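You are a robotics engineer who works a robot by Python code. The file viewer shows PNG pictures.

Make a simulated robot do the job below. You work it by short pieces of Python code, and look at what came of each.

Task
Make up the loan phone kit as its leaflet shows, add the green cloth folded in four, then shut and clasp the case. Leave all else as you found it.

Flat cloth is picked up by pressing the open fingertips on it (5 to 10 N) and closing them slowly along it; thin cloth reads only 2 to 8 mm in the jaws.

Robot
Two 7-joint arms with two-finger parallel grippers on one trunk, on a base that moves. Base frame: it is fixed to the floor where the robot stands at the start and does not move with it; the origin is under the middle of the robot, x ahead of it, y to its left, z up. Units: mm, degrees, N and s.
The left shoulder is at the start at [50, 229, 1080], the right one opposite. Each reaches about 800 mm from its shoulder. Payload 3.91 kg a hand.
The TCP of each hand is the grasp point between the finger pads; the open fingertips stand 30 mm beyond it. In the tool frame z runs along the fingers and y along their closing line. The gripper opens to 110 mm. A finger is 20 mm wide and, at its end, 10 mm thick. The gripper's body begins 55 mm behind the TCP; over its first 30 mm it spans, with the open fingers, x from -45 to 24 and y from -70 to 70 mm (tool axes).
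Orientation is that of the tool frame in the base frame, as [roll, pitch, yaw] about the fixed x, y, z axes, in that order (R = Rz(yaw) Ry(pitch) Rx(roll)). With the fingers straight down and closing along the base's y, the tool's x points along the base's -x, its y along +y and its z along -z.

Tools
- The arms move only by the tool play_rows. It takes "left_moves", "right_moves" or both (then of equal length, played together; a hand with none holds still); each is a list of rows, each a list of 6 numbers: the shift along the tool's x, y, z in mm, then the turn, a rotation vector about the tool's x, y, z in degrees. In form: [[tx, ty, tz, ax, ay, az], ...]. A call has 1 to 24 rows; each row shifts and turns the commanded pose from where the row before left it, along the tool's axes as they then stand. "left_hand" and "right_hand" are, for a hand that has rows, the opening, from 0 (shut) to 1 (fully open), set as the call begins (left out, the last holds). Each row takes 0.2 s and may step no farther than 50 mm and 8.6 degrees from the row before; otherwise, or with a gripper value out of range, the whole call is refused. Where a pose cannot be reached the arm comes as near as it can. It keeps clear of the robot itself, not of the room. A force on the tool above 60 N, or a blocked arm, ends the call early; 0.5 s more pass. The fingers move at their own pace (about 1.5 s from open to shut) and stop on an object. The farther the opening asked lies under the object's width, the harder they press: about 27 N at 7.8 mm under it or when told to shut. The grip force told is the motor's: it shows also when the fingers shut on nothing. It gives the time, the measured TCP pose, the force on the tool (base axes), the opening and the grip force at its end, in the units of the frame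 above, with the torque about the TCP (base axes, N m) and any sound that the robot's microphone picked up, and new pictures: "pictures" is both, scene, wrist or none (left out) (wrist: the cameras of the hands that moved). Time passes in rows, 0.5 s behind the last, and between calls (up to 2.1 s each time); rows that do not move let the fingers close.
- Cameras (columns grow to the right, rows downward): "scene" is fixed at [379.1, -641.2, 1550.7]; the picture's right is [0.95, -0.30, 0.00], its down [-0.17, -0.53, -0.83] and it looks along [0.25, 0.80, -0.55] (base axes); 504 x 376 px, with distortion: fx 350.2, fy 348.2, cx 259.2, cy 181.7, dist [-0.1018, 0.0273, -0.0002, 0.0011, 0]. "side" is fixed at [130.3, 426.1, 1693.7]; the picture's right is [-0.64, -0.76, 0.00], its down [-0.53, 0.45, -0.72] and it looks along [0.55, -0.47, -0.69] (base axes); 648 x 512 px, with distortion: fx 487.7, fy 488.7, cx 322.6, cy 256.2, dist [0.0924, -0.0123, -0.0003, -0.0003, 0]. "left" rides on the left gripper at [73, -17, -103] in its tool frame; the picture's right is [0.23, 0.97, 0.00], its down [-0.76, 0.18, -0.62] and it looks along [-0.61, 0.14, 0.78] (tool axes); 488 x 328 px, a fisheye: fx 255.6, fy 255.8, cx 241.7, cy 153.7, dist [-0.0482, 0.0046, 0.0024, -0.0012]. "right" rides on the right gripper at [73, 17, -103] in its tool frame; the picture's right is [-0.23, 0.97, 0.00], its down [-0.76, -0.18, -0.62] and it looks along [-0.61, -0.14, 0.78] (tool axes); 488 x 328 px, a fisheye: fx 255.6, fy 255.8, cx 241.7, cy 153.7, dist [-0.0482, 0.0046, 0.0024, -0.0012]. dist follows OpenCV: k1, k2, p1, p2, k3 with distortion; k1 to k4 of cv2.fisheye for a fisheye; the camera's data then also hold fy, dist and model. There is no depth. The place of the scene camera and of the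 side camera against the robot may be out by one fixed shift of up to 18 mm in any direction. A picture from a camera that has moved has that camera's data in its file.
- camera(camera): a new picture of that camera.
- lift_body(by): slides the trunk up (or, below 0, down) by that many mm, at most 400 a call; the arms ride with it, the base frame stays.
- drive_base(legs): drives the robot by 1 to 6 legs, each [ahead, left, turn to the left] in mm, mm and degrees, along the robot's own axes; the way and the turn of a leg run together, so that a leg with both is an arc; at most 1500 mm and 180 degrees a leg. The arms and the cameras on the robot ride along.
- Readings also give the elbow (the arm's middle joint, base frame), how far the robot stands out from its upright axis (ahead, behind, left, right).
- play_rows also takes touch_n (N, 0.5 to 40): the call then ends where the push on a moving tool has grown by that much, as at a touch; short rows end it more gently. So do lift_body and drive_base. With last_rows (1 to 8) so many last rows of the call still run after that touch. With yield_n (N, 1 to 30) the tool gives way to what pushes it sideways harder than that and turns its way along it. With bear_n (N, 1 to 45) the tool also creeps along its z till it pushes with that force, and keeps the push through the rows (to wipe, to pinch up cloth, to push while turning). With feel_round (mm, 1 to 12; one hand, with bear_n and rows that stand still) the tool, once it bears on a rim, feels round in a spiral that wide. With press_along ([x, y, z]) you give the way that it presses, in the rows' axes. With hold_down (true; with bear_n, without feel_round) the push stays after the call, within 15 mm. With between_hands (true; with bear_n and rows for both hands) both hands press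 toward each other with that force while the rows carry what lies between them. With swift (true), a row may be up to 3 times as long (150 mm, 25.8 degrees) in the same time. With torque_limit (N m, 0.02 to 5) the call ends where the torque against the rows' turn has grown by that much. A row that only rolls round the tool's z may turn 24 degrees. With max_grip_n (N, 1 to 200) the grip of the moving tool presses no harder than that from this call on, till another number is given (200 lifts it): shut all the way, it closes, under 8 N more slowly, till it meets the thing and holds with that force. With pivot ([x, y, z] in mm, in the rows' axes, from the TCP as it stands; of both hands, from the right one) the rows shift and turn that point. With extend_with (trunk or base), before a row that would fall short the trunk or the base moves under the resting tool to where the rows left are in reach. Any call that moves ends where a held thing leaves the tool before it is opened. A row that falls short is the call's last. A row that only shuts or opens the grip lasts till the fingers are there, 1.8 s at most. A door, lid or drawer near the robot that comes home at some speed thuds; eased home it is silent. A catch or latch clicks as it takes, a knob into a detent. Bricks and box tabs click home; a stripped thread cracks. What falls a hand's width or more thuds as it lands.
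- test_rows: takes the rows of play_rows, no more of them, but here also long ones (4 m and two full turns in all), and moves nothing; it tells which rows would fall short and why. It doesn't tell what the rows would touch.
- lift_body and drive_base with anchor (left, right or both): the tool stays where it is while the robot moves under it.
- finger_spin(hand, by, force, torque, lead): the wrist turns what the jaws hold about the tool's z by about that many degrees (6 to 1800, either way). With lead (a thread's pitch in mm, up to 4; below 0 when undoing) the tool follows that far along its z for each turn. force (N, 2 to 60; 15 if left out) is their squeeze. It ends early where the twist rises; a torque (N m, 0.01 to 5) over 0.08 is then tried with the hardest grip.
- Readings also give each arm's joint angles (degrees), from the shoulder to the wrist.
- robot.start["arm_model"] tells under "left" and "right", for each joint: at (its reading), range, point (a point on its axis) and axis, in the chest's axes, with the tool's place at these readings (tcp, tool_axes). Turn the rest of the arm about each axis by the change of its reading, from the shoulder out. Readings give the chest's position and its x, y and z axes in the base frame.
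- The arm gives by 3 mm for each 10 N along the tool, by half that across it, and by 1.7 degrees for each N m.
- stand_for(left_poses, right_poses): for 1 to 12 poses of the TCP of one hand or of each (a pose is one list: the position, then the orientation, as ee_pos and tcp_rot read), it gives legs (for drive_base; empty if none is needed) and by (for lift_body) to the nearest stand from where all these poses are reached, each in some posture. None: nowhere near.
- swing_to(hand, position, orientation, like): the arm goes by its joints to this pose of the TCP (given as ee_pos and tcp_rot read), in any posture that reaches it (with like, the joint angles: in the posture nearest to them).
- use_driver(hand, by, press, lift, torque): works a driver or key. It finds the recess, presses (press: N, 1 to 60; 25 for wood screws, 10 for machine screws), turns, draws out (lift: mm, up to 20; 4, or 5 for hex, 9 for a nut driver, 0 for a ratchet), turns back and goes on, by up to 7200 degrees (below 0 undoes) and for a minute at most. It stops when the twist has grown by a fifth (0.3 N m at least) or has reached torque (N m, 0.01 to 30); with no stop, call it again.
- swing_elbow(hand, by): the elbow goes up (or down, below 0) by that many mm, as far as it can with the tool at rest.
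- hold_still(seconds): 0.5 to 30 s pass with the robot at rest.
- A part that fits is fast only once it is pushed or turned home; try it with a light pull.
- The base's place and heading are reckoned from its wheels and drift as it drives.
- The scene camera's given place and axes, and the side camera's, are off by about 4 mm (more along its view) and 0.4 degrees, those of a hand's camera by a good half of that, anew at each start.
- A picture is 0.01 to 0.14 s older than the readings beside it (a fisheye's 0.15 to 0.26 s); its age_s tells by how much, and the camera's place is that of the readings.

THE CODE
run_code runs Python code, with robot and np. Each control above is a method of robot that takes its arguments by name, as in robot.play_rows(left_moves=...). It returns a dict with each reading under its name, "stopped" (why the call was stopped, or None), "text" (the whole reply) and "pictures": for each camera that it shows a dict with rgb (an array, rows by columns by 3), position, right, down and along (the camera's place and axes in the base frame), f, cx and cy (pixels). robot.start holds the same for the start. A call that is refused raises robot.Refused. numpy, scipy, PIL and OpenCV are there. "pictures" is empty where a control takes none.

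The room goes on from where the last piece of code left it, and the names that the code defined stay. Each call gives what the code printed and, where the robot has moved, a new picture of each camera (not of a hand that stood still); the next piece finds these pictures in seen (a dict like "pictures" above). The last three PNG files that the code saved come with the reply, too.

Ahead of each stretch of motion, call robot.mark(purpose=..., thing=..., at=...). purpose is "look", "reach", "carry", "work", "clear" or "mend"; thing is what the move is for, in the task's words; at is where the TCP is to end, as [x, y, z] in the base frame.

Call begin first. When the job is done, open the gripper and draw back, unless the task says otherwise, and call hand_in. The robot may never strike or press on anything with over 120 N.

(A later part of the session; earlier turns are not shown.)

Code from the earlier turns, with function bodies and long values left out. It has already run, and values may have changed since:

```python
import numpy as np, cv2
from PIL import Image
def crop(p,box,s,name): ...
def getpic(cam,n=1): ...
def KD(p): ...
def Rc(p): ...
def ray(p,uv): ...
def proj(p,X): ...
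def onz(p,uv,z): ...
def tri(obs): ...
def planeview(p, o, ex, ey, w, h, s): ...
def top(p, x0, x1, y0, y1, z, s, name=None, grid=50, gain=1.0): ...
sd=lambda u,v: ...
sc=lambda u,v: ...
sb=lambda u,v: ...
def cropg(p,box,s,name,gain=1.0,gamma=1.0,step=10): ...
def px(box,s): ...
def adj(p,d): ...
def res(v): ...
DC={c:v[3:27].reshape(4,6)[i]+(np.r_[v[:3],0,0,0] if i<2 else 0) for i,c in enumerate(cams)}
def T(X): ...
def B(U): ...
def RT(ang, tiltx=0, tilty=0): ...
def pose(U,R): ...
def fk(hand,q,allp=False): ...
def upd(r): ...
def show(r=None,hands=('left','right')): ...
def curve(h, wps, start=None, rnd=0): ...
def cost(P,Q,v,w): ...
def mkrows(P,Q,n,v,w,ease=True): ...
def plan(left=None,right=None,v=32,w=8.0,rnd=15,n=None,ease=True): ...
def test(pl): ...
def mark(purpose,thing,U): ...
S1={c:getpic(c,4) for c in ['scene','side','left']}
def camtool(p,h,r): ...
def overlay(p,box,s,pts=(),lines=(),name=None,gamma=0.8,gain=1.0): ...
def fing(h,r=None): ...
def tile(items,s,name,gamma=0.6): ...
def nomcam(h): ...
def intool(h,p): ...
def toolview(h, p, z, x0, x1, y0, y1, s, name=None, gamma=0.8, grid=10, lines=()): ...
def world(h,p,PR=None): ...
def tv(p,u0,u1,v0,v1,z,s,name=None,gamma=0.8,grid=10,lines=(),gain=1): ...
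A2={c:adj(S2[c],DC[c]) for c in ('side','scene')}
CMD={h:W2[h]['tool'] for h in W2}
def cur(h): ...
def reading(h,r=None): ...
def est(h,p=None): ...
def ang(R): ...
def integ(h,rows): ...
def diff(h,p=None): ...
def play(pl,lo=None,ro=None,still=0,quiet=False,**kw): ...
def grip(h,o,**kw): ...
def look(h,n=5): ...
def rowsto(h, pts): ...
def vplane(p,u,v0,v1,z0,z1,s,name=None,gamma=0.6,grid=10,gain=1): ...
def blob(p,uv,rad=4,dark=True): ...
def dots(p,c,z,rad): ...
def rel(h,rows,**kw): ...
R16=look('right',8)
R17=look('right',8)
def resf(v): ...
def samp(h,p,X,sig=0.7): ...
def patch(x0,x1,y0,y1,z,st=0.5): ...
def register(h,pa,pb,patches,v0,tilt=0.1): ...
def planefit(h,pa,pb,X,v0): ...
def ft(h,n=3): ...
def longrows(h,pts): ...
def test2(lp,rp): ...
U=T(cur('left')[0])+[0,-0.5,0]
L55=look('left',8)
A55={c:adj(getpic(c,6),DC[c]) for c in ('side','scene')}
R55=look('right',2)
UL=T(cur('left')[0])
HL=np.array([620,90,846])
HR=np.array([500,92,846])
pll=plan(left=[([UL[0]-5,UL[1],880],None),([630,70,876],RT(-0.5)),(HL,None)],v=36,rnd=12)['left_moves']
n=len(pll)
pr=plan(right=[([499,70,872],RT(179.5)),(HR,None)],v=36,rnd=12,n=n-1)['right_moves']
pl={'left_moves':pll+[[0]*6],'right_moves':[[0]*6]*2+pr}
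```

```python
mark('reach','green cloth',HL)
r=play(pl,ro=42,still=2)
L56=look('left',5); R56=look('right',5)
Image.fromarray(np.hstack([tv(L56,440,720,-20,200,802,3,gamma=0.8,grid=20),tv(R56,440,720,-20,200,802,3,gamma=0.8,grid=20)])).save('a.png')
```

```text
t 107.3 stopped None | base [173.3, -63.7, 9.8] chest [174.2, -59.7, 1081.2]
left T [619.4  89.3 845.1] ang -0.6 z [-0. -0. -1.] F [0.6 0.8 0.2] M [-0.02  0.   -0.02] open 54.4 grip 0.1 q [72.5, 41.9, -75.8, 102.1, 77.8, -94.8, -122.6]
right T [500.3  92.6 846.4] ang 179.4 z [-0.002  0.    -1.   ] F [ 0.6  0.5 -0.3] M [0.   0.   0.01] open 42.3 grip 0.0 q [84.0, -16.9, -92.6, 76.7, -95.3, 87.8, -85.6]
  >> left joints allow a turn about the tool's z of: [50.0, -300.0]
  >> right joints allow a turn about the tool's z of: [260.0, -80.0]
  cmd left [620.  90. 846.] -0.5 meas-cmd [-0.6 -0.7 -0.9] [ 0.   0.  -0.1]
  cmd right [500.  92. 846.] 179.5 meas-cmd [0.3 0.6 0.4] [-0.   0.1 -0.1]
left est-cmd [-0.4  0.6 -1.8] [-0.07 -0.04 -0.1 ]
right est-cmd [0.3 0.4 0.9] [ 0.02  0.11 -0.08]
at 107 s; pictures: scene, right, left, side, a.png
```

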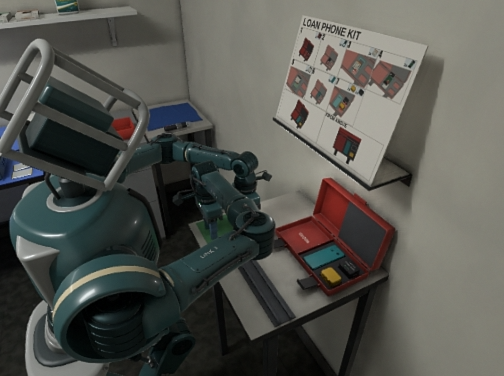

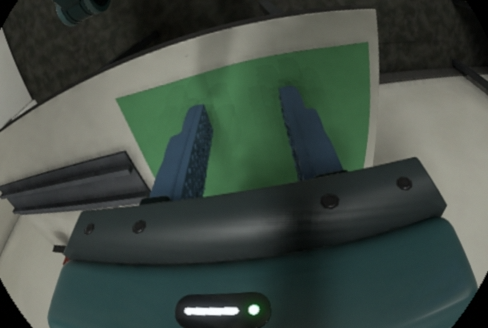

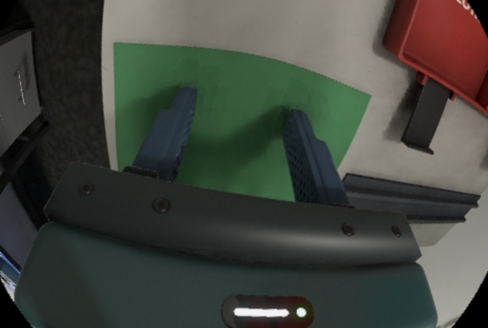

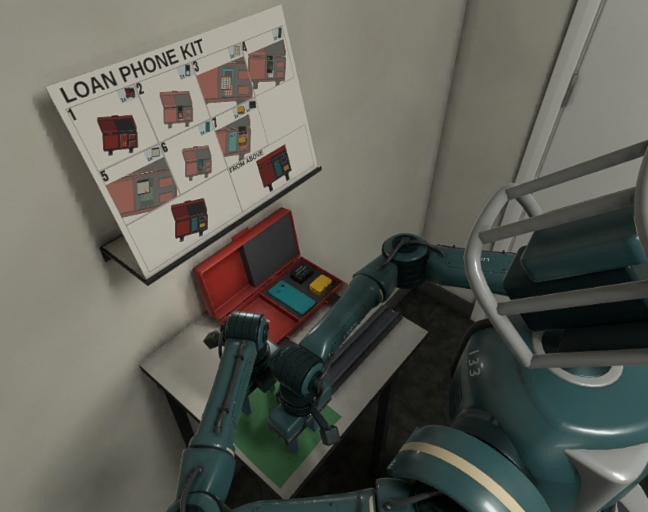

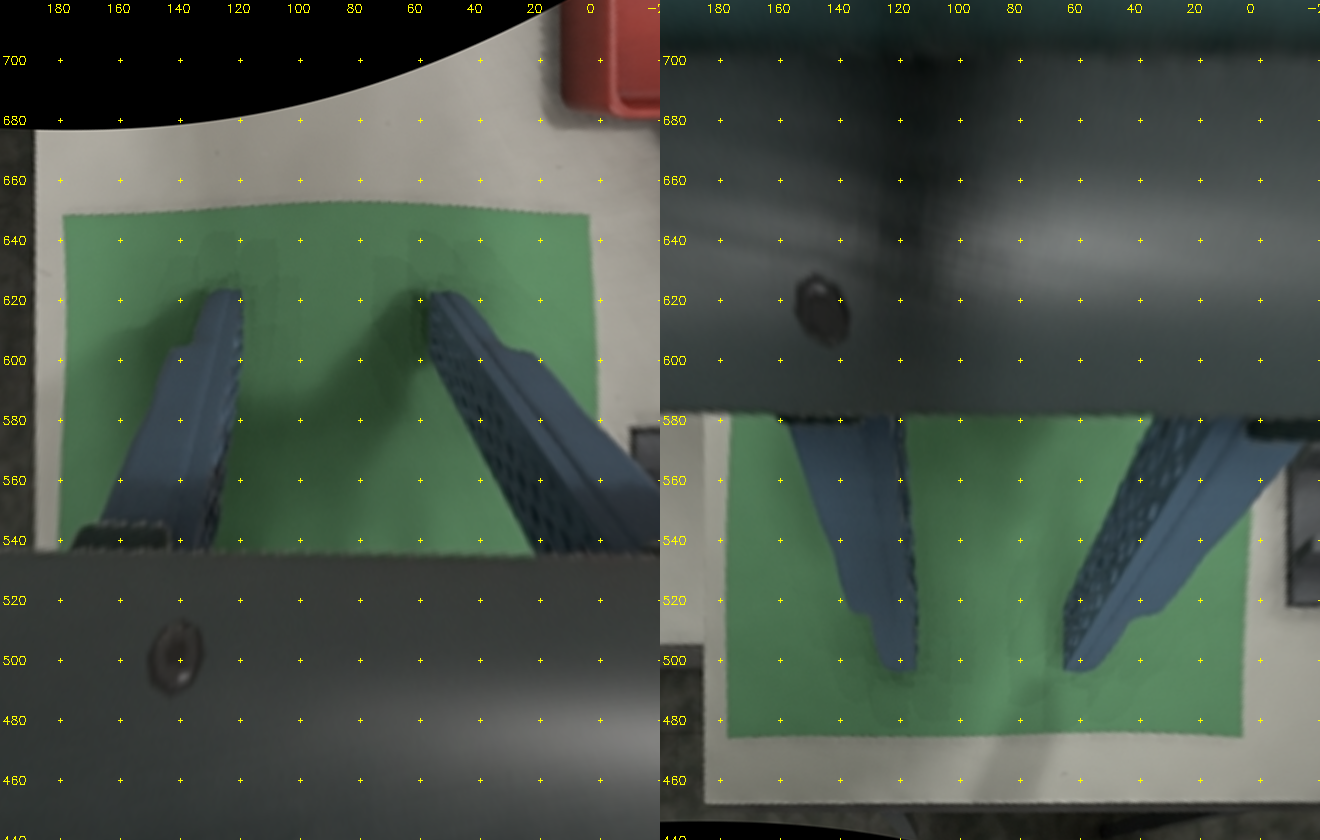

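```python
mark('reach','green cloth',[620,90.3,832])
def both(lp,rp):
    d=rowsto('left',lp); d.update(rowsto('right',rp)); return d
r=play(both([([620,90.3,z],None) for z in (841,837.5,835.5)],[([500,91.5,z],None) for z in (839.5,835.5,833)]),lo=42,quiet=True)
Z=[[0]*6]
r=play({'left_moves':Z*4,'right_moves':Z*4},bear_n=7)
mark('work','green cloth',[620,90.3,832])
r=play({'left_moves':Z*12,'right_moves':Z*12},bear_n=7,lo=0,ro=0,max_grip_n=7.5)
L57=look('left',5); R57=look('right',5)
Image.fromarray(np.vstack([cropg(L57,(80,10,420,210),3,None,gamma=0.7),cropg(R57,(80,10,420,210),3,None,gamma=0.7)])).save('a.png')
```

```text
t 109.2 stopped None | base [173.2, -63.7, 9.8] chest [172.5, -59.9, 1081.9]
left T [620.6  89.2 831.1] ang -0.6 z [ 0.003 -0.    -1.   ] F [-1.3  0.8  7.7] M [0.04 0.07 0.02] open 42.2 grip 0.0 q [71.2, 41.7, -76.5, 101.2, 76.4, -93.3, -123.2]
right T [499.6  90.8 831.9] ang 179.4 z [ 0.  0. -1.] F [ 1.  -0.8  7.2] M [-0.06  0.02 -0.01] open 42.3 grip 0.0 q [82.5, -16.8, -94.3, 76.3, -96.4, 86.3, -85.9]
  >> left joints allow a turn about the tool's z of: [50.0, -300.0]
  >> right joints allow a turn about the tool's z of: [260.0, -80.0]
  cmd left [620.6  89.2 831.1] -0.6 meas-cmd [0. 0. 0.] [0. 0. 0.]
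  cmd right [499.6  90.8 831.9] 179.4 meas-cmd [0. 0. 0.] [0. 0. 0.]
t 114.6 stopped None | base [173.3, -63.7, 9.8] chest [172.7, -59.9, 1081.7]
left T [621.3  88.8 831.2] ang -0.6 z [-0.004 -0.002 -1.   ] F [-2.1 -1.4  6.9] M [-0.01  0.02  0.03] open 2.3 grip 8.2 q [71.1, 41.5, -76.3, 100.9, 76.6, -93.5, -123.3]
right T [499.   91.5 830. ] ang 179.5 z [ 0.007  0.005 -1.   ] F [ 0.2 -0.7  6.4] M [-0.02  0.   -0.01] open 1.9 grip 13.0 q [82.6, -16.7, -94.3, 76.7, -96.6, 86.1, -85.6]
  >> left joints allow a turn about the tool's z of: [50.0, -300.0]
  >> right joints allow a turn about the tool's z of: [260.0, -80.0]
  cmd left [621.3  88.8 831.2] -0.6 meas-cmd [0. 0. 0.] [0. 0. 0.]
  cmd right [499.   91.5 830. ] 179.5 meas-cmd [0. 0. 0.] [0. 0. 0.]
left est-cmd [-0.2  0.3 -0.8] [-0.03 -0.03 -0.03]
right est-cmd [ 0.2 -0.1  0.4] [-0.03  0.05 -0.08]
at 115 s; pictures: scene, right, left, side, a.png
```

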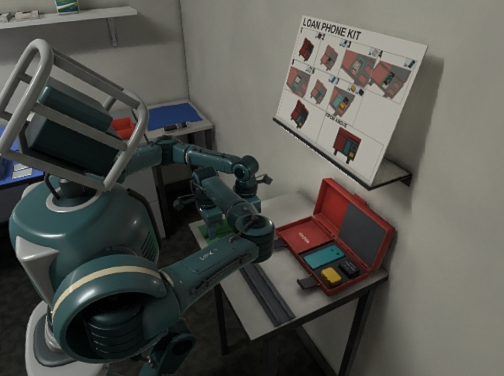

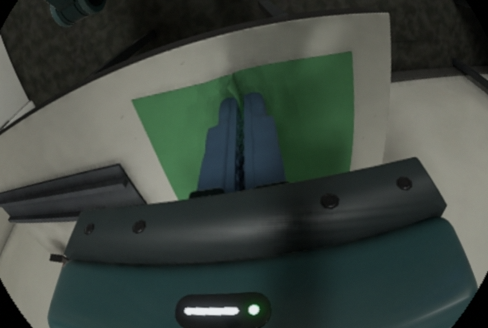

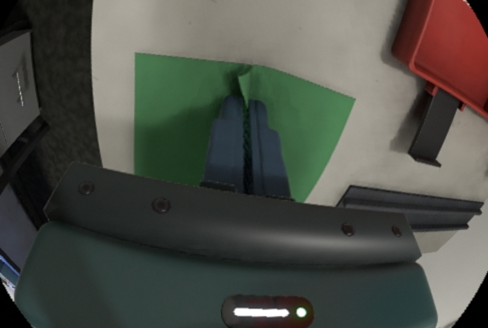

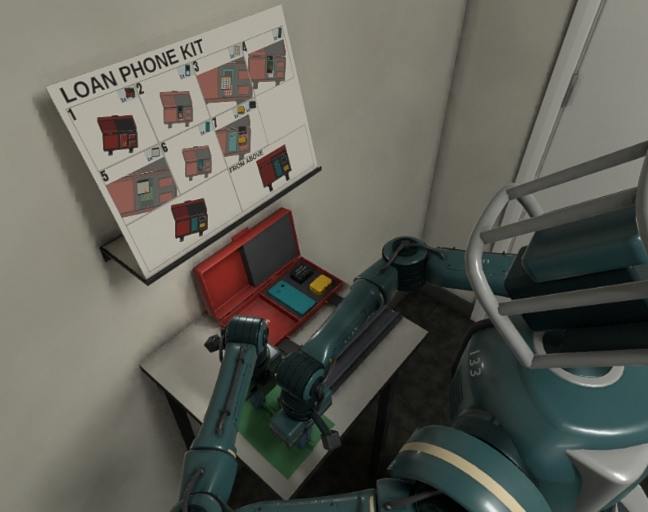

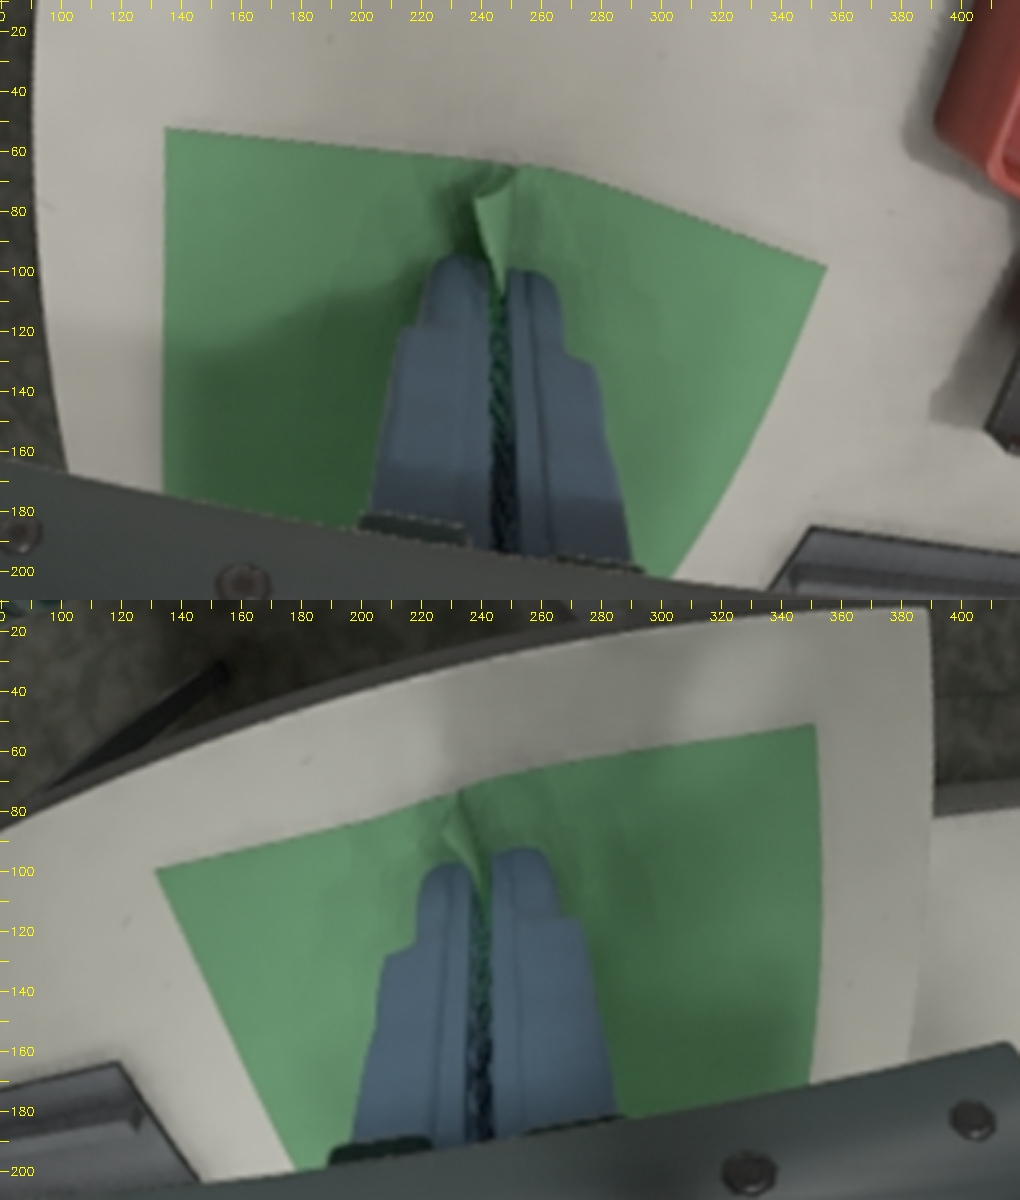

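```python
Image.fromarray(np.hstack([tv(world('left',L57['raw'],L57['est']),450,680,0,190,801.3,3.5,gamma=0.8,grid=20),tv(world('right',R57['raw'],R57['est']),450,680,0,190,801.3,3.5,gamma=0.8,grid=20)])).save('a.png')
```

```text
at 115 s; pictures: a.png
```

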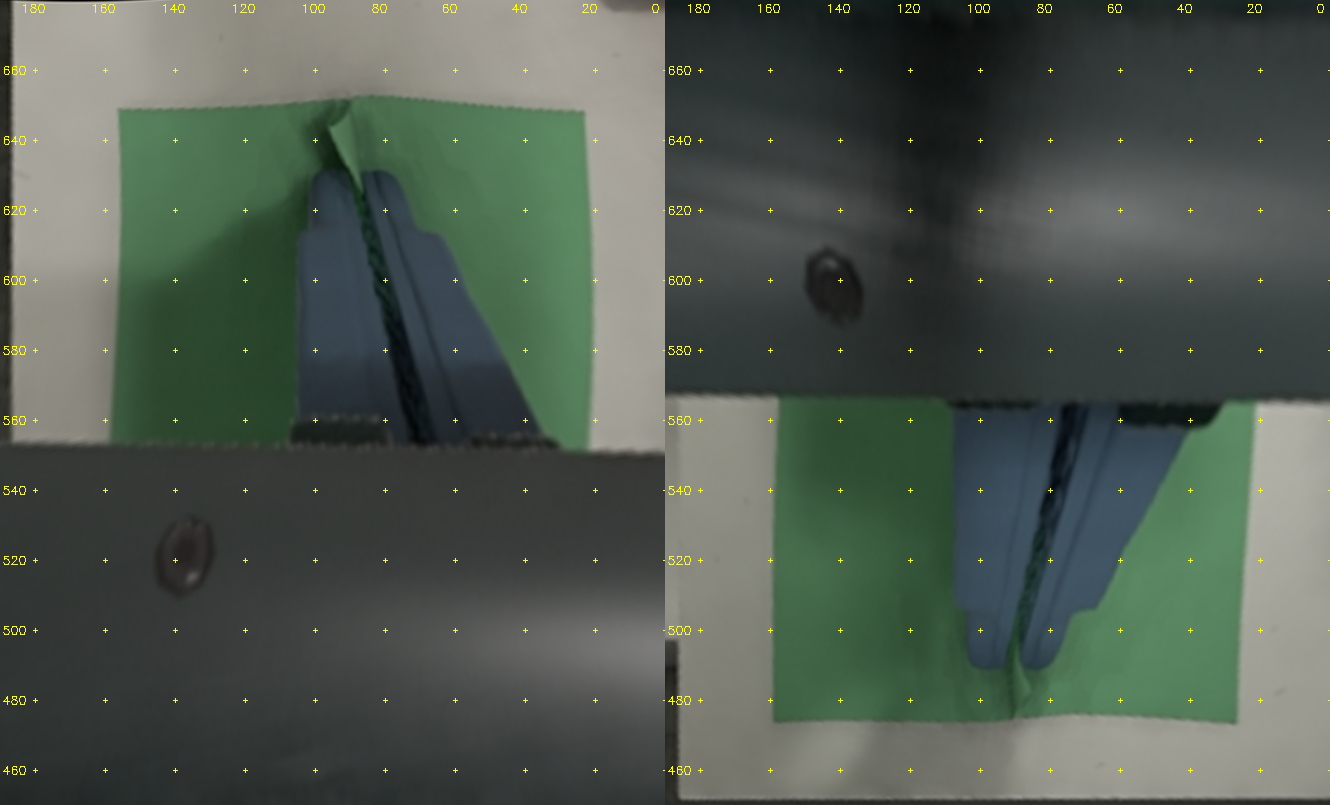

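```python
for h,p in (('left',L57),('right',R57)):
    P,R=p['est']; CMD[h]=(P-[0,0,4.7],R)
def tipL(v,h,t):
    R=RT(-0.5,t); return (np.array([621,v-1.2,801.3+h])-30*T(R[:,2]),R)
def tipR(v,h,t):
    R=RT(179.5,-t); return (np.array([499.2,v+1.2,801.3+h])-30*T(R[:,2]),R)
W=[(90.2,22,0),(112,62,14),(156,82,35)]
pl=plan(left=[tipL(*w) for w in W],right=[tipR(*w) for w in W],v=13,w=4.5,rnd=14); test(pl)
print(tipL(*W[-1])[0],T(tipL(*W[-1])[1][:,2]),T(tipR(*W[-1])[1][:,2]))
W2_=[(156,82,35),(146,66,37),(90,13,42),(66,25,42)]
test2([tipL(*w) for w in W[:2]+W2_],[tipR(*w) for w in W[:2]+W2_])
```

```text
left_moves 12
right_moves 12
every row is in reach
[620.84983995 137.59336211 907.87456133] [ 0.00500534  0.5735546  -0.81915204] [ 0.00500534  0.5735546  -0.81915204]
every row is in reach
--
at 115 s; pictures: scene, side
```

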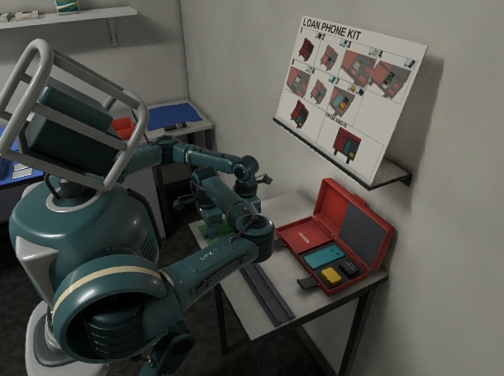

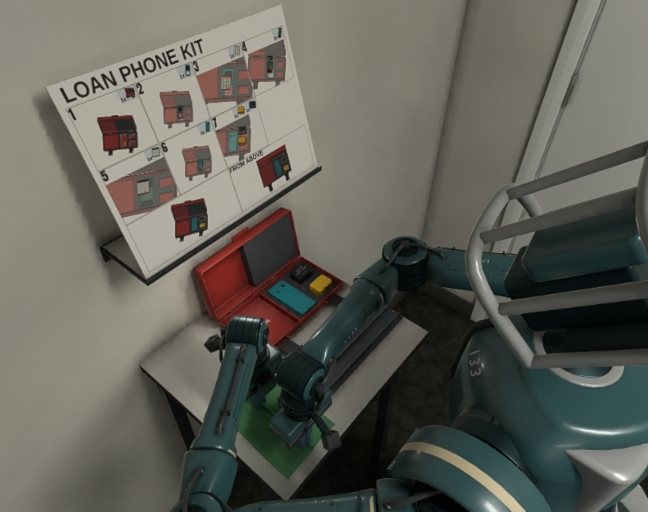

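```python
import inspect
print({h:(np.round(cur(h)[0],1)) for h in ['left','right']})
ps=adj(getpic('side',2),DC['side'])
from PIL import Image
Image.fromarray(ps['rgb'].astype(np.uint8)).resize((1296,1024)).save('side_now.png')
```

```text
{'left': array([596.9, 193.6, 825.7]), 'right': array([476.3, 175. , 825.7])}
at 115 s; pictures: side_now.png
```

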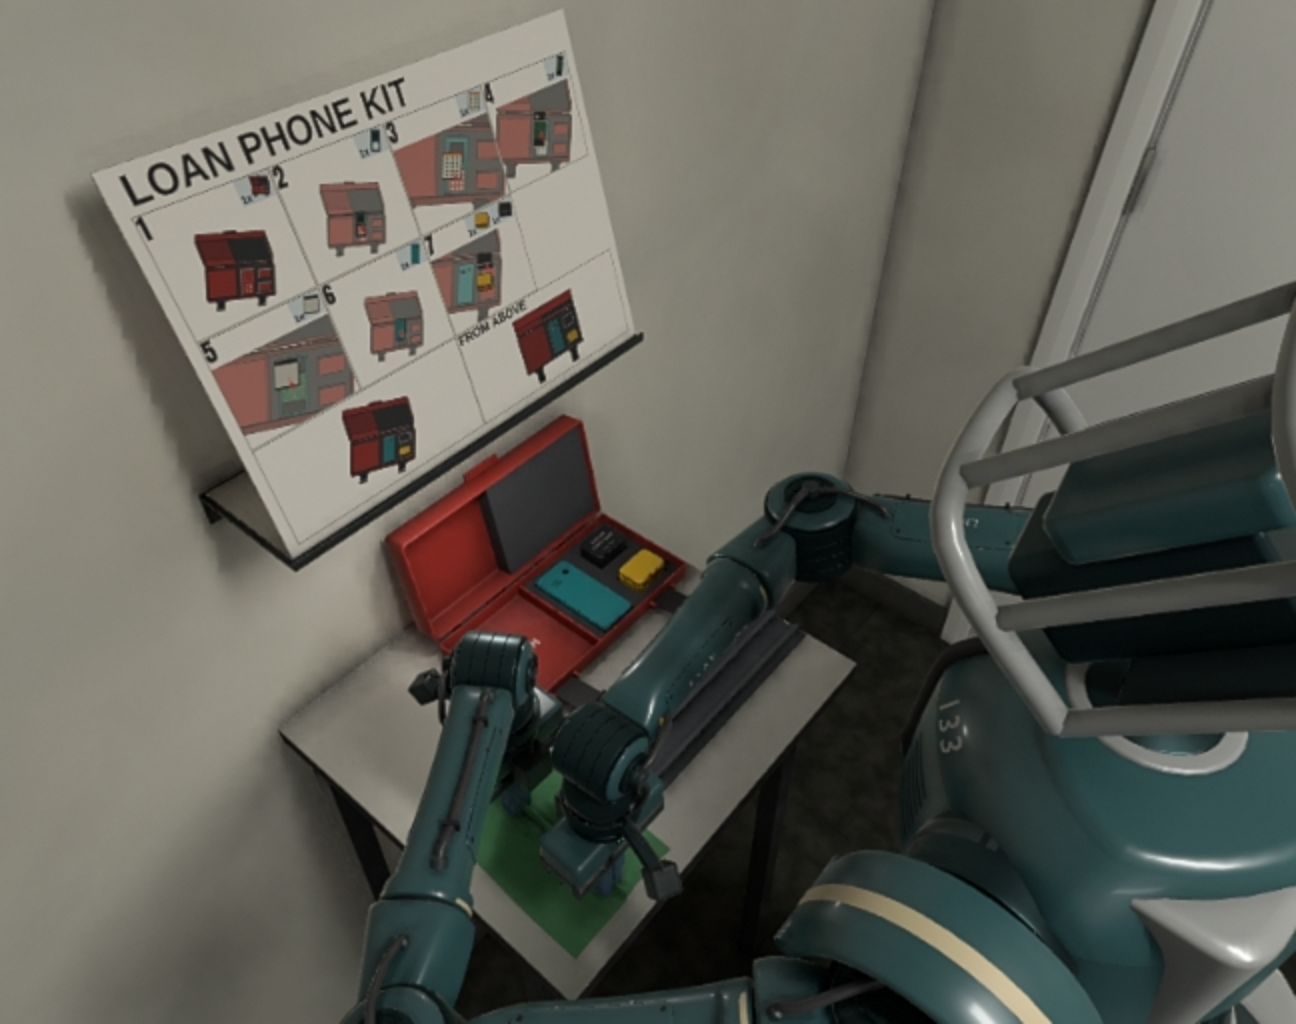

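```python
print(W); test(pl)
mark('work','green cloth',tipL(*W[-1])[0])
r=play(pl,max_grip_n=15,still=2)
pL=look('left',3); pR=look('right',3)
Image.fromarray(np.hstack([pL['rgb'],pR['rgb']]).astype(np.uint8)).resize((1952,656)).save('hands.png')
ps=adj(getpic('side',3),DC['side']); pc=adj(getpic('scene',3),DC['scene'])
```

```text
[(90.2, 22, 0), (112, 62, 14), (156, 82, 35)]
left_moves 12
right_moves 12
every row is in reach
t 117.5 stopped None | base [173.3, -63.7, 9.8] chest [174.2, -58.1, 1081.4]
left T [619.4 138.1 908.9] ang -0.3 z [ 0.007  0.574 -0.819] F [ 0.6  0.6 -0.1] M [-0.01 -0.01 -0.01] open 2.1 grip 15.7 q [103.6, 31.0, -110.6, 99.8, 84.6, -106.7, -115.2]
right T [501.8 142.2 910.1] ang 179.8 z [-0.004  0.571 -0.821] F [ 0.3 -0.5  0.2] M [ 0.02  0.01 -0.01] open 1.9 grip 16.3 q [78.5, -6.0, -82.3, 91.4, -104.8, 64.3, -83.3]
  >> left joints allow a turn about the tool's z of: [50.0, -280.0]
  >> right joints allow a turn about the tool's z of: [260.0, -90.0]
  cmd left [620.8 137.6 907.9] -0.5 meas-cmd [-1.4  0.5  1. ] [-0.  -0.3  0.2]
  cmd right [499.1 140.  907.9] 179.5 meas-cmd [2.8 2.2 2.2] [-0.2  0.4  0.3]
left est-cmd [-0.9  0.5  1.3] [ 0.01 -0.31  0.18]
right est-cmd [1.9 2.  2.6] [-0.2   0.45  0.24]
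at 118 s; pictures: scene, right, left, side, hands.png
```

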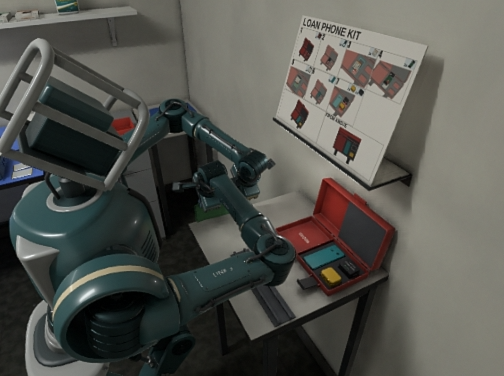

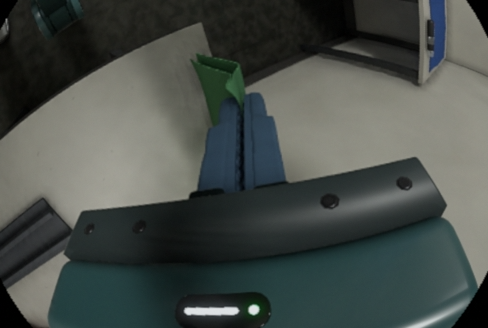

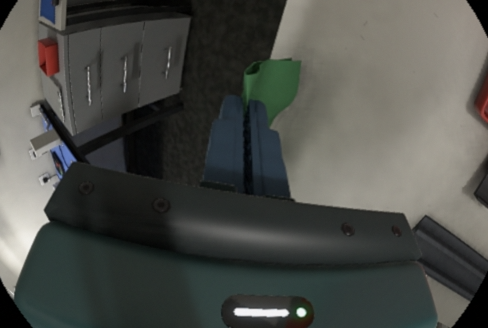

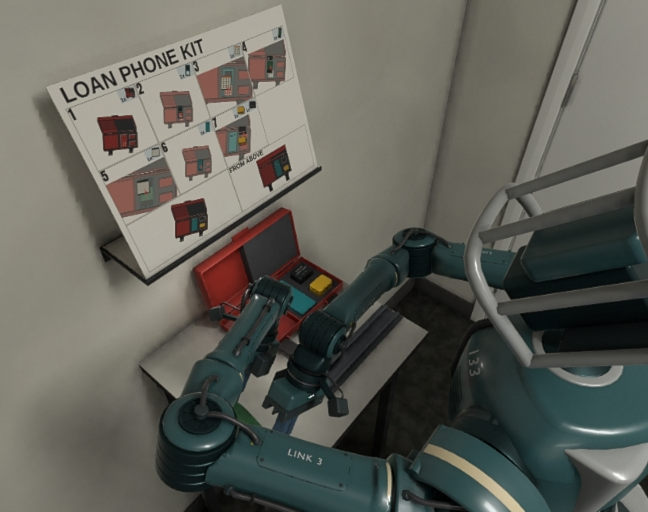

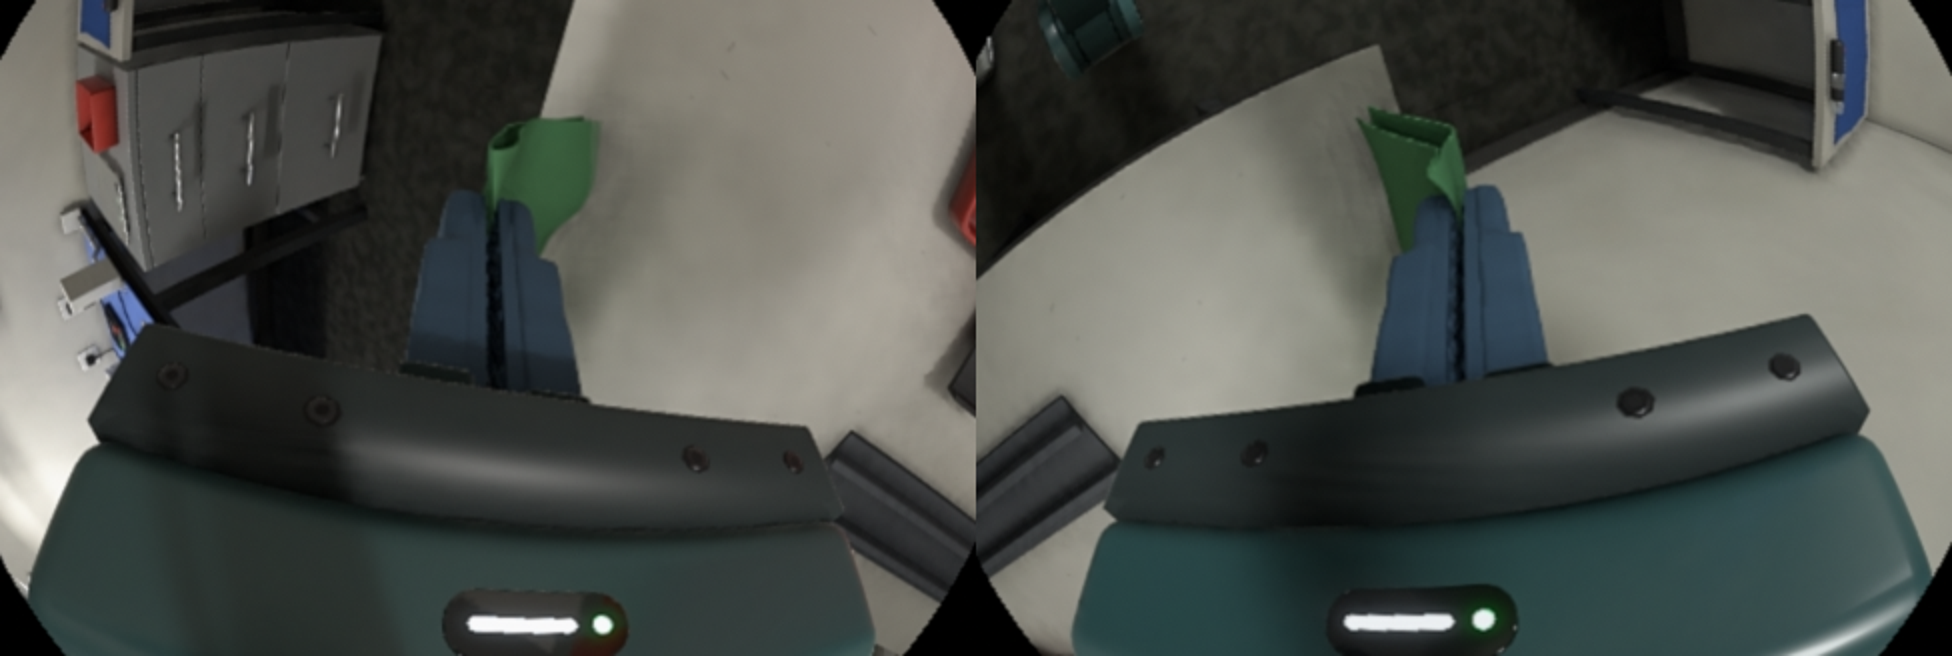

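```python
a=cropg(pL,(220,40,330,150),8,None,gamma=0.7); b=cropg(pR,(170,35,280,145),8,None,gamma=0.7)
Image.fromarray(np.hstack([a,b])).save('hang.png')
cropg(ps,(180,330,380,490),6,'side_c.png',gamma=0.7); cropg(pc,(170,170,290,260),9,'scene_c.png',gamma=0.7);
```

```text
at 118 s; pictures: hang.png, side_c.png, scene_c.png
```

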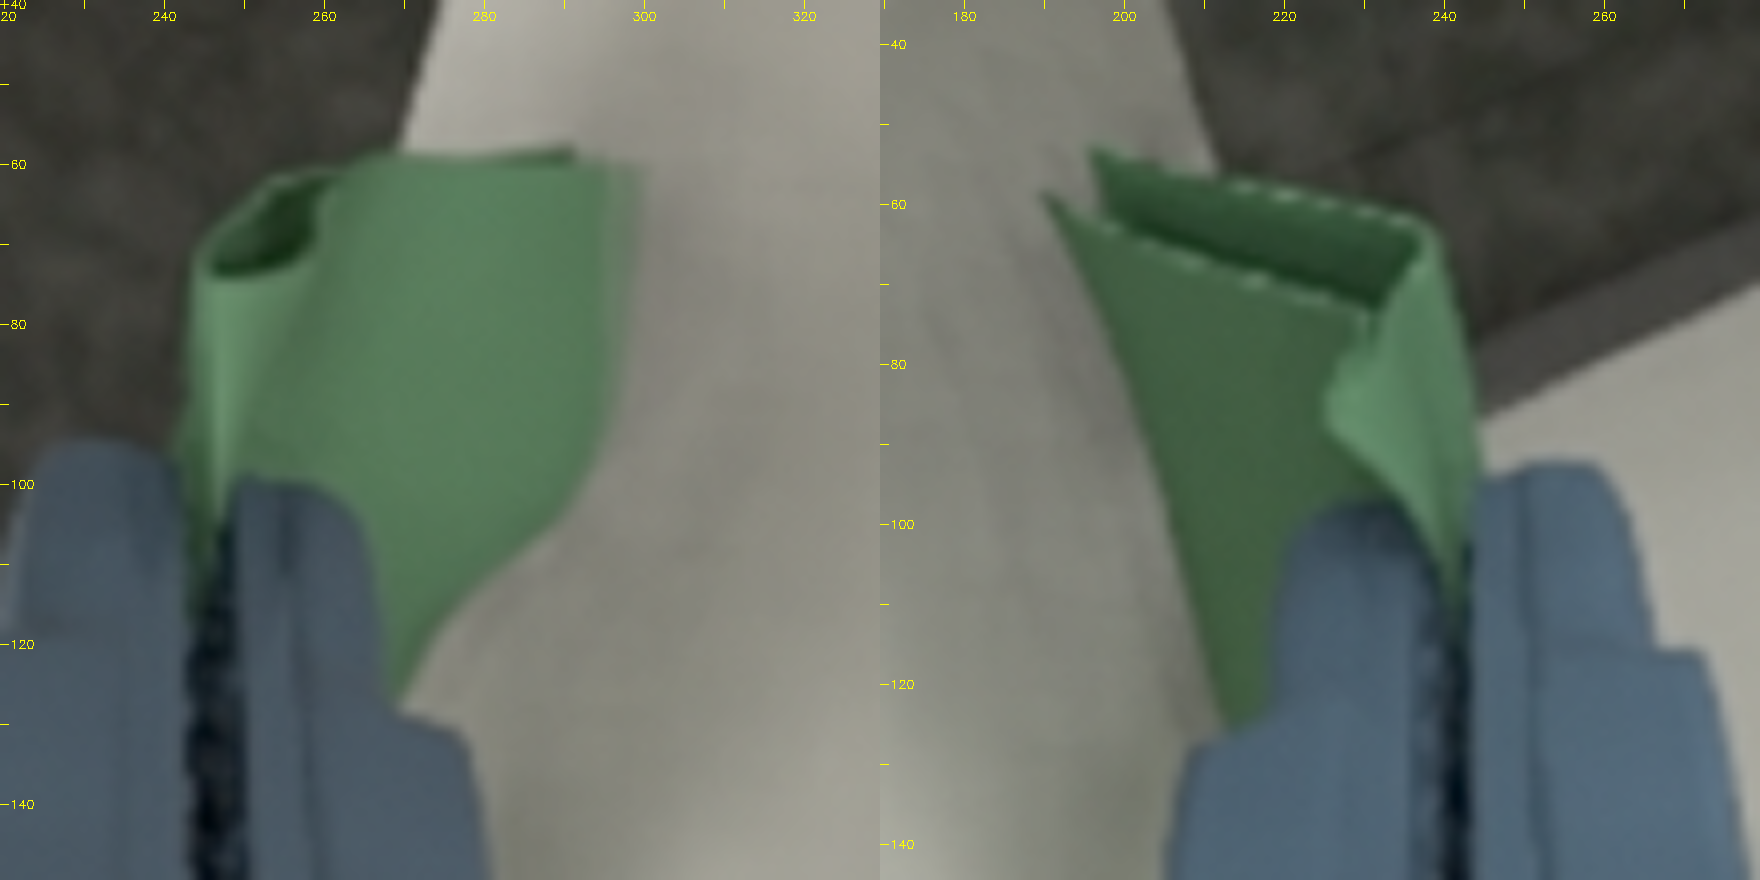

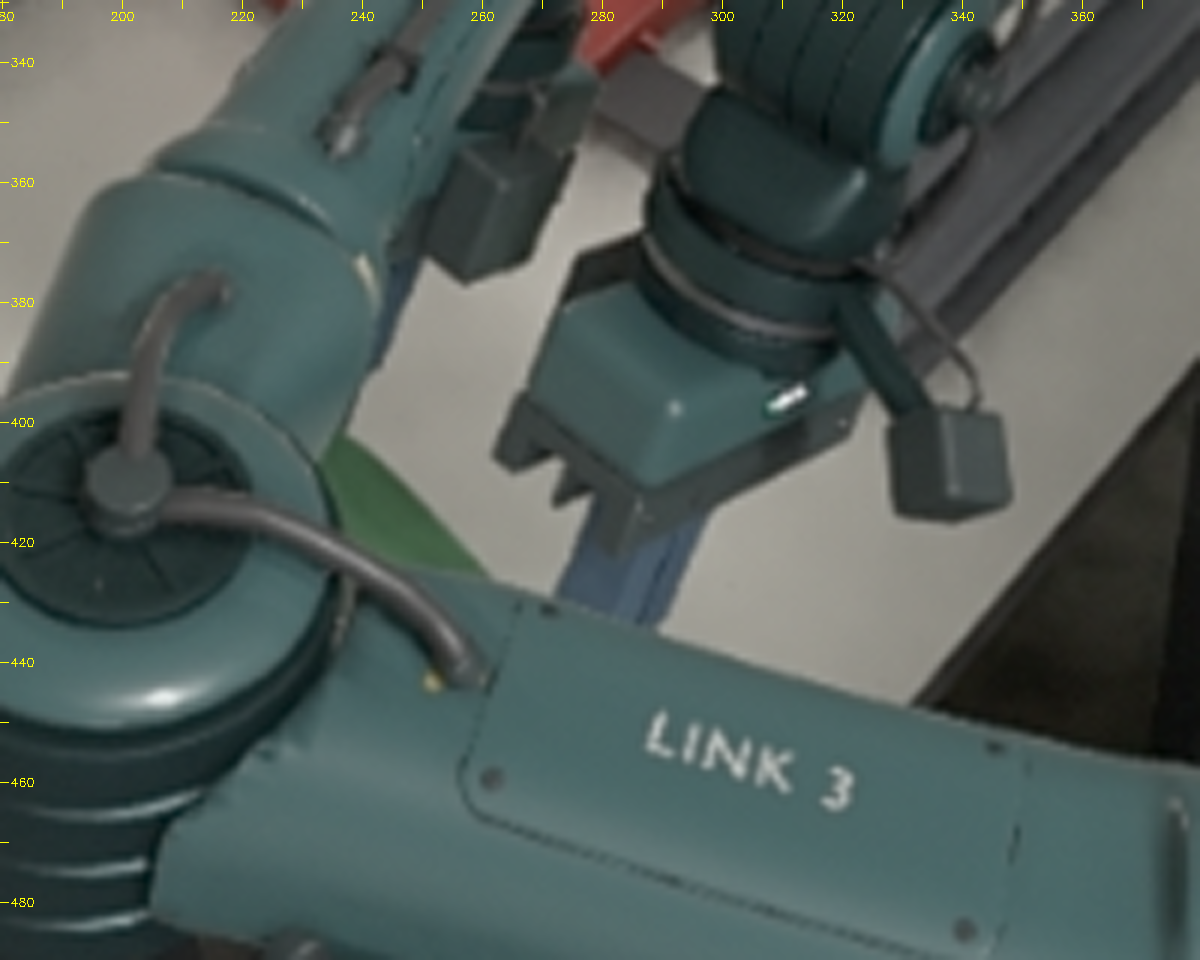

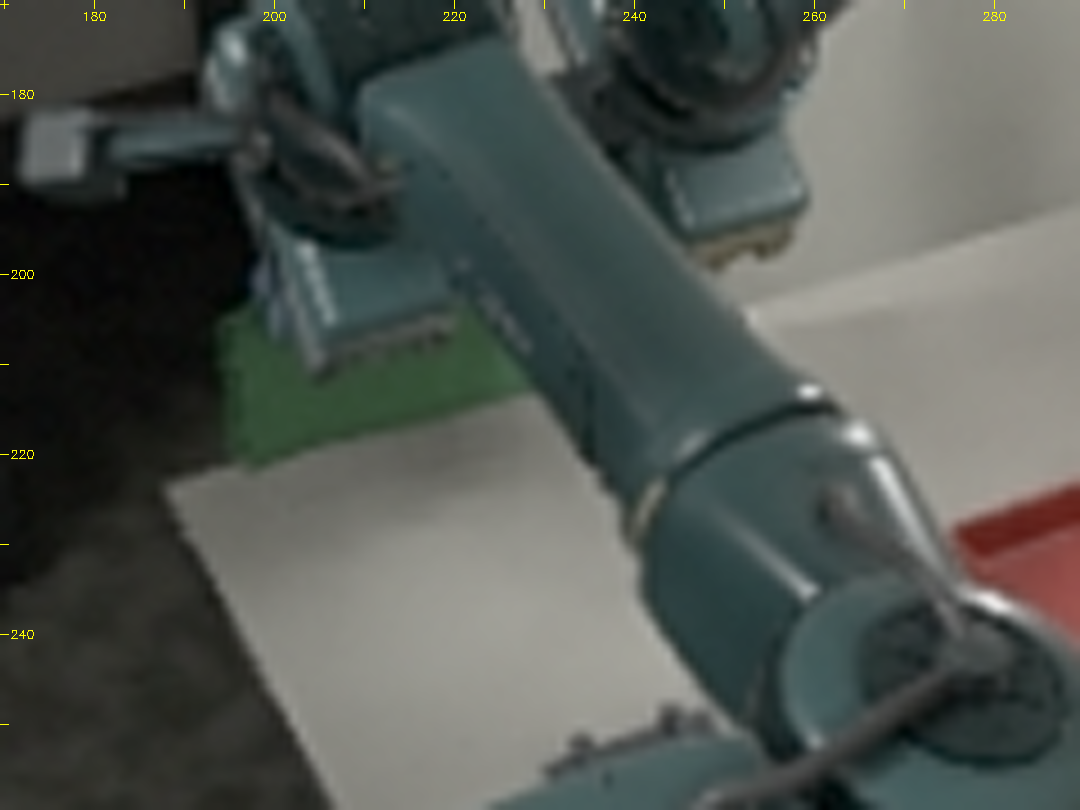

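```python
def onu(p,uv,u):
    d=ray(p,np.array(uv,float).reshape(-1,2)); o=T(p['position']); out=[]
    for k in d:
        k=T(k); t=(u-o[0])/k[0]; out.append(o+k*t)
    return np.array(out)
def onv(p,uv,v):
    d=ray(p,np.array(uv,float).reshape(-1,2)); o=T(p['position']); out=[]
    for k in d:
        k=T(k); t=(v-o[1])/k[1]; out.append(o+k*t)
    return np.array(out)
pL=look('left',3); pR=look('right',3)
a=cropg(pL,(220,40,330,150),8,None,gamma=0.7); b=cropg(pR,(170,35,280,145),8,None,gamma=0.7)
Image.fromarray(np.hstack([a,b])).save('hang.png')
for u in (472,476,480): print(u,onu(pR,[(190,58.5),(196,53.5),(238,63),(230,75),(225,86)],u).round(1).tolist())
for u in (644,648): print(u,onu(pL,[(297,60),(291,58),(245,72),(260,62)],u).round(1).tolist())
pc=adj(getpic('scene',3),DC['scene'])
print(onu(pc,[(196,221.5),(194,205)],476).round(1))
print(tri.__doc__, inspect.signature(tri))
a=vplane(pL,648,100,220,780,920,6); b=vplane(pR,475,100,220,780,920,6)
Image.fromarray(np.hstack([a,b])).save('vp.png')
```

```text
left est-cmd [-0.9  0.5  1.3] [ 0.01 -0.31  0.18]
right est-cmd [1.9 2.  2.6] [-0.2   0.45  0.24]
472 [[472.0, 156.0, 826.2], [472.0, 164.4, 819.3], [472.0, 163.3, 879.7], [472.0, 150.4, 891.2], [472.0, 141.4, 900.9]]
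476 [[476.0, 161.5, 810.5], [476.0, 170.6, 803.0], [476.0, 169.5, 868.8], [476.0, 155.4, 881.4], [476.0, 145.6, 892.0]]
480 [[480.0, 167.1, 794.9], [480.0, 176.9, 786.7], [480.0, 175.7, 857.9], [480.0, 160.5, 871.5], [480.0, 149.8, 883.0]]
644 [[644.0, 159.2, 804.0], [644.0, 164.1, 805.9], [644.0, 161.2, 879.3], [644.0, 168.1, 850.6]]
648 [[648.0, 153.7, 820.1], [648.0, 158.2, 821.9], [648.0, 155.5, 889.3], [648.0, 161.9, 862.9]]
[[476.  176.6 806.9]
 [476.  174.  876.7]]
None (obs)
at 118 s; pictures: hang.png, vp.png
```

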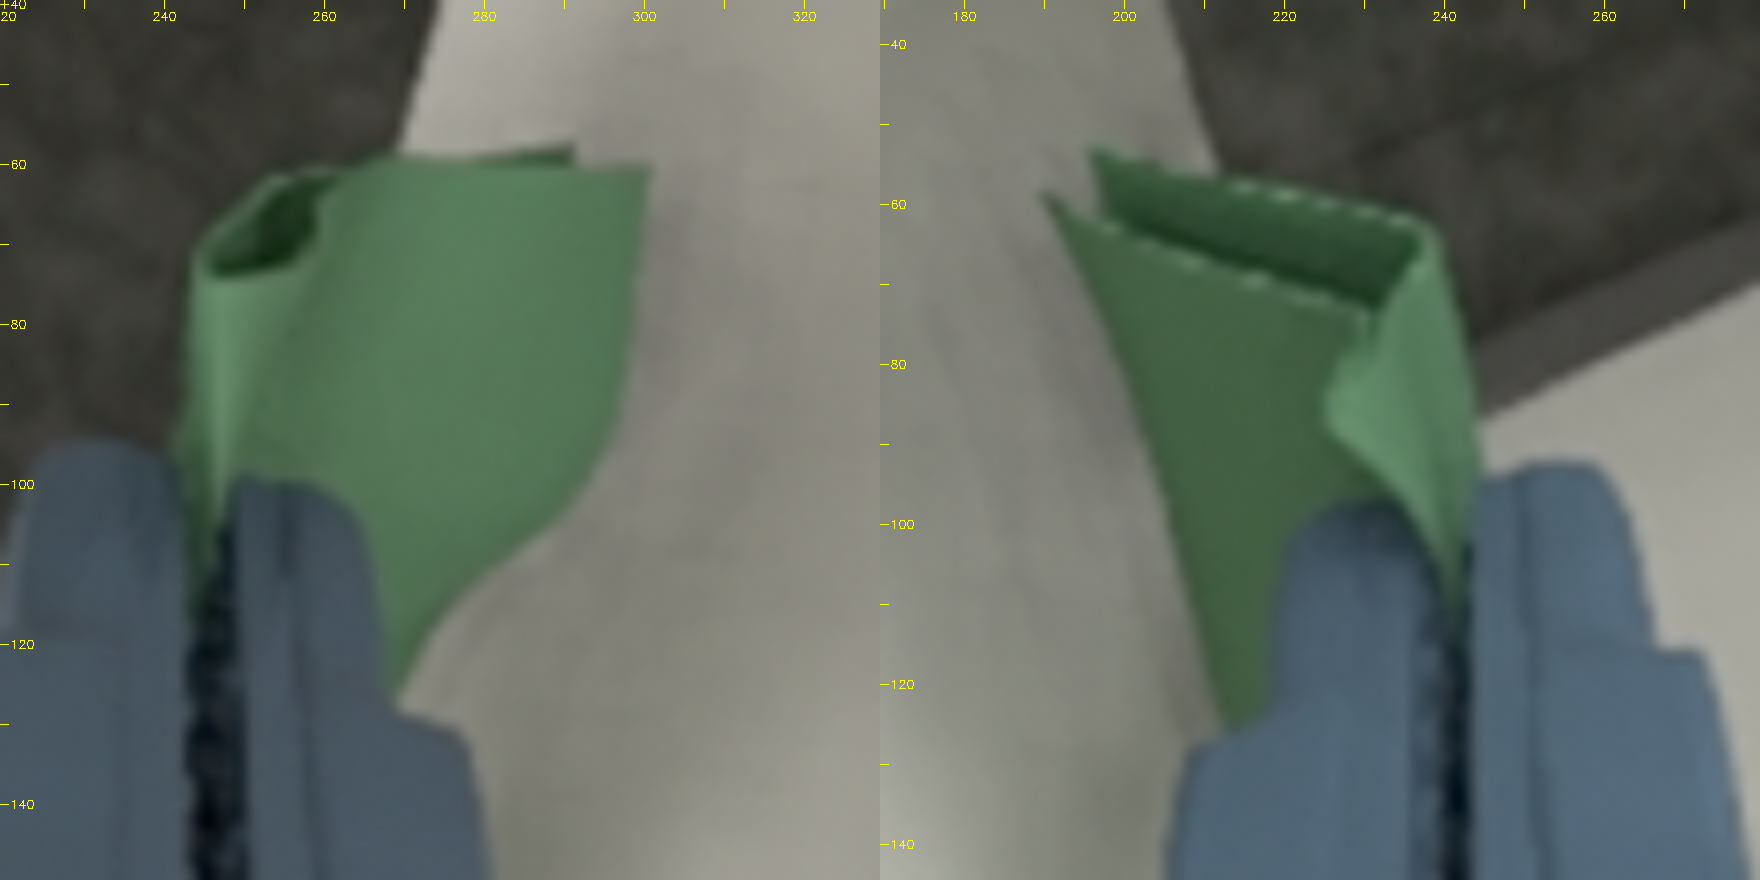

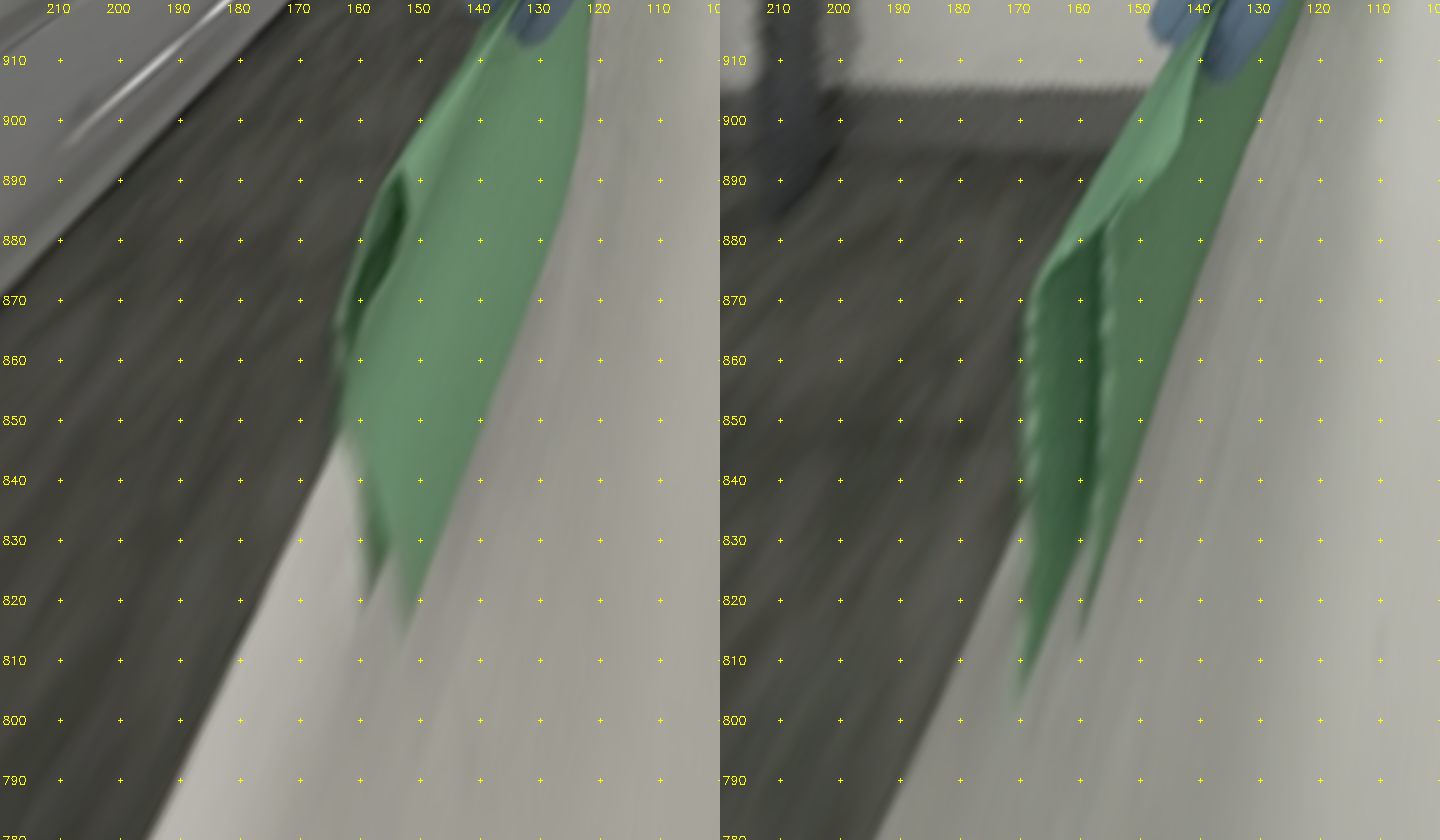

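```python
W2_=[(147,67,37),(86,13,42)]
pl=plan(left=[tipL(*w) for w in W2_],right=[tipR(*w) for w in W2_],v=12,w=4)
test(pl)
mark('work','green cloth',tipL(*W2_[-1])[0])
r=play(pl,still=3)
pL=look('left',1);pL=look('left',3); pR=look('right',3)
Image.fromarray(np.hstack([pL['rgb'],pR['rgb']]).astype(np.uint8)).resize((1952,656)).save('hands.png')
ps=adj(getpic('side',3),DC['side']); pc=adj(getpic('scene',3),DC['scene'])
ims=[tv(p,450,680,40,200,803,3.5,grid=20) for p in (pL,pR,ps)]
Image.fromarray(np.hstack(ims)).save('tv.png')
```

```text
left_moves 10
right_moves 10
every row is in reach
t 120.5 stopped None | base [173.3, -63.7, 9.8] chest [174.2, -58.2, 1081.2]
left T [620.8  65.8 839.1] ang -0.1 z [ 0.005  0.665 -0.747] F [-1.1 -0.3  0.2] M [-0.04  0.01  0.01] open 2.1 grip 16.4 q [95.8, 12.9, -116.5, 87.9, 84.6, -105.0, -106.9]
right T [499.9  68.7 838.9] ang 179.7 z [-0.003  0.665 -0.747] F [-0.4 -0.4 -0.2] M [-0.02  0.   -0.02] open 1.9 grip 16.3 q [68.0, 11.5, -87.3, 105.7, -113.7, 52.3, -85.7]
  >> left joints allow a turn about the tool's z of: [60.0, -280.0]
  >> right joints allow a turn about the tool's z of: [250.0, -180.0]
  cmd left [620.8  64.7 836.6] -0.5 meas-cmd [-0.1  1.1  2.5] [-0.3 -0.3  0.4]
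  cmd right [499.   67.1 836.6] 179.5 meas-cmd [0.9 1.6 2.3] [-0.3  0.5  0.2]
left est-cmd [-0.8  1.2  1.5] [-0.28 -0.3   0.34]
left est-cmd [-0.8  1.2  1.5] [-0.28 -0.3   0.34]
right est-cmd [1.1 0.6 2.3] [-0.27  0.47  0.13]
at 121 s; pictures: scene, right, left, side, hands.png, tv.png
```

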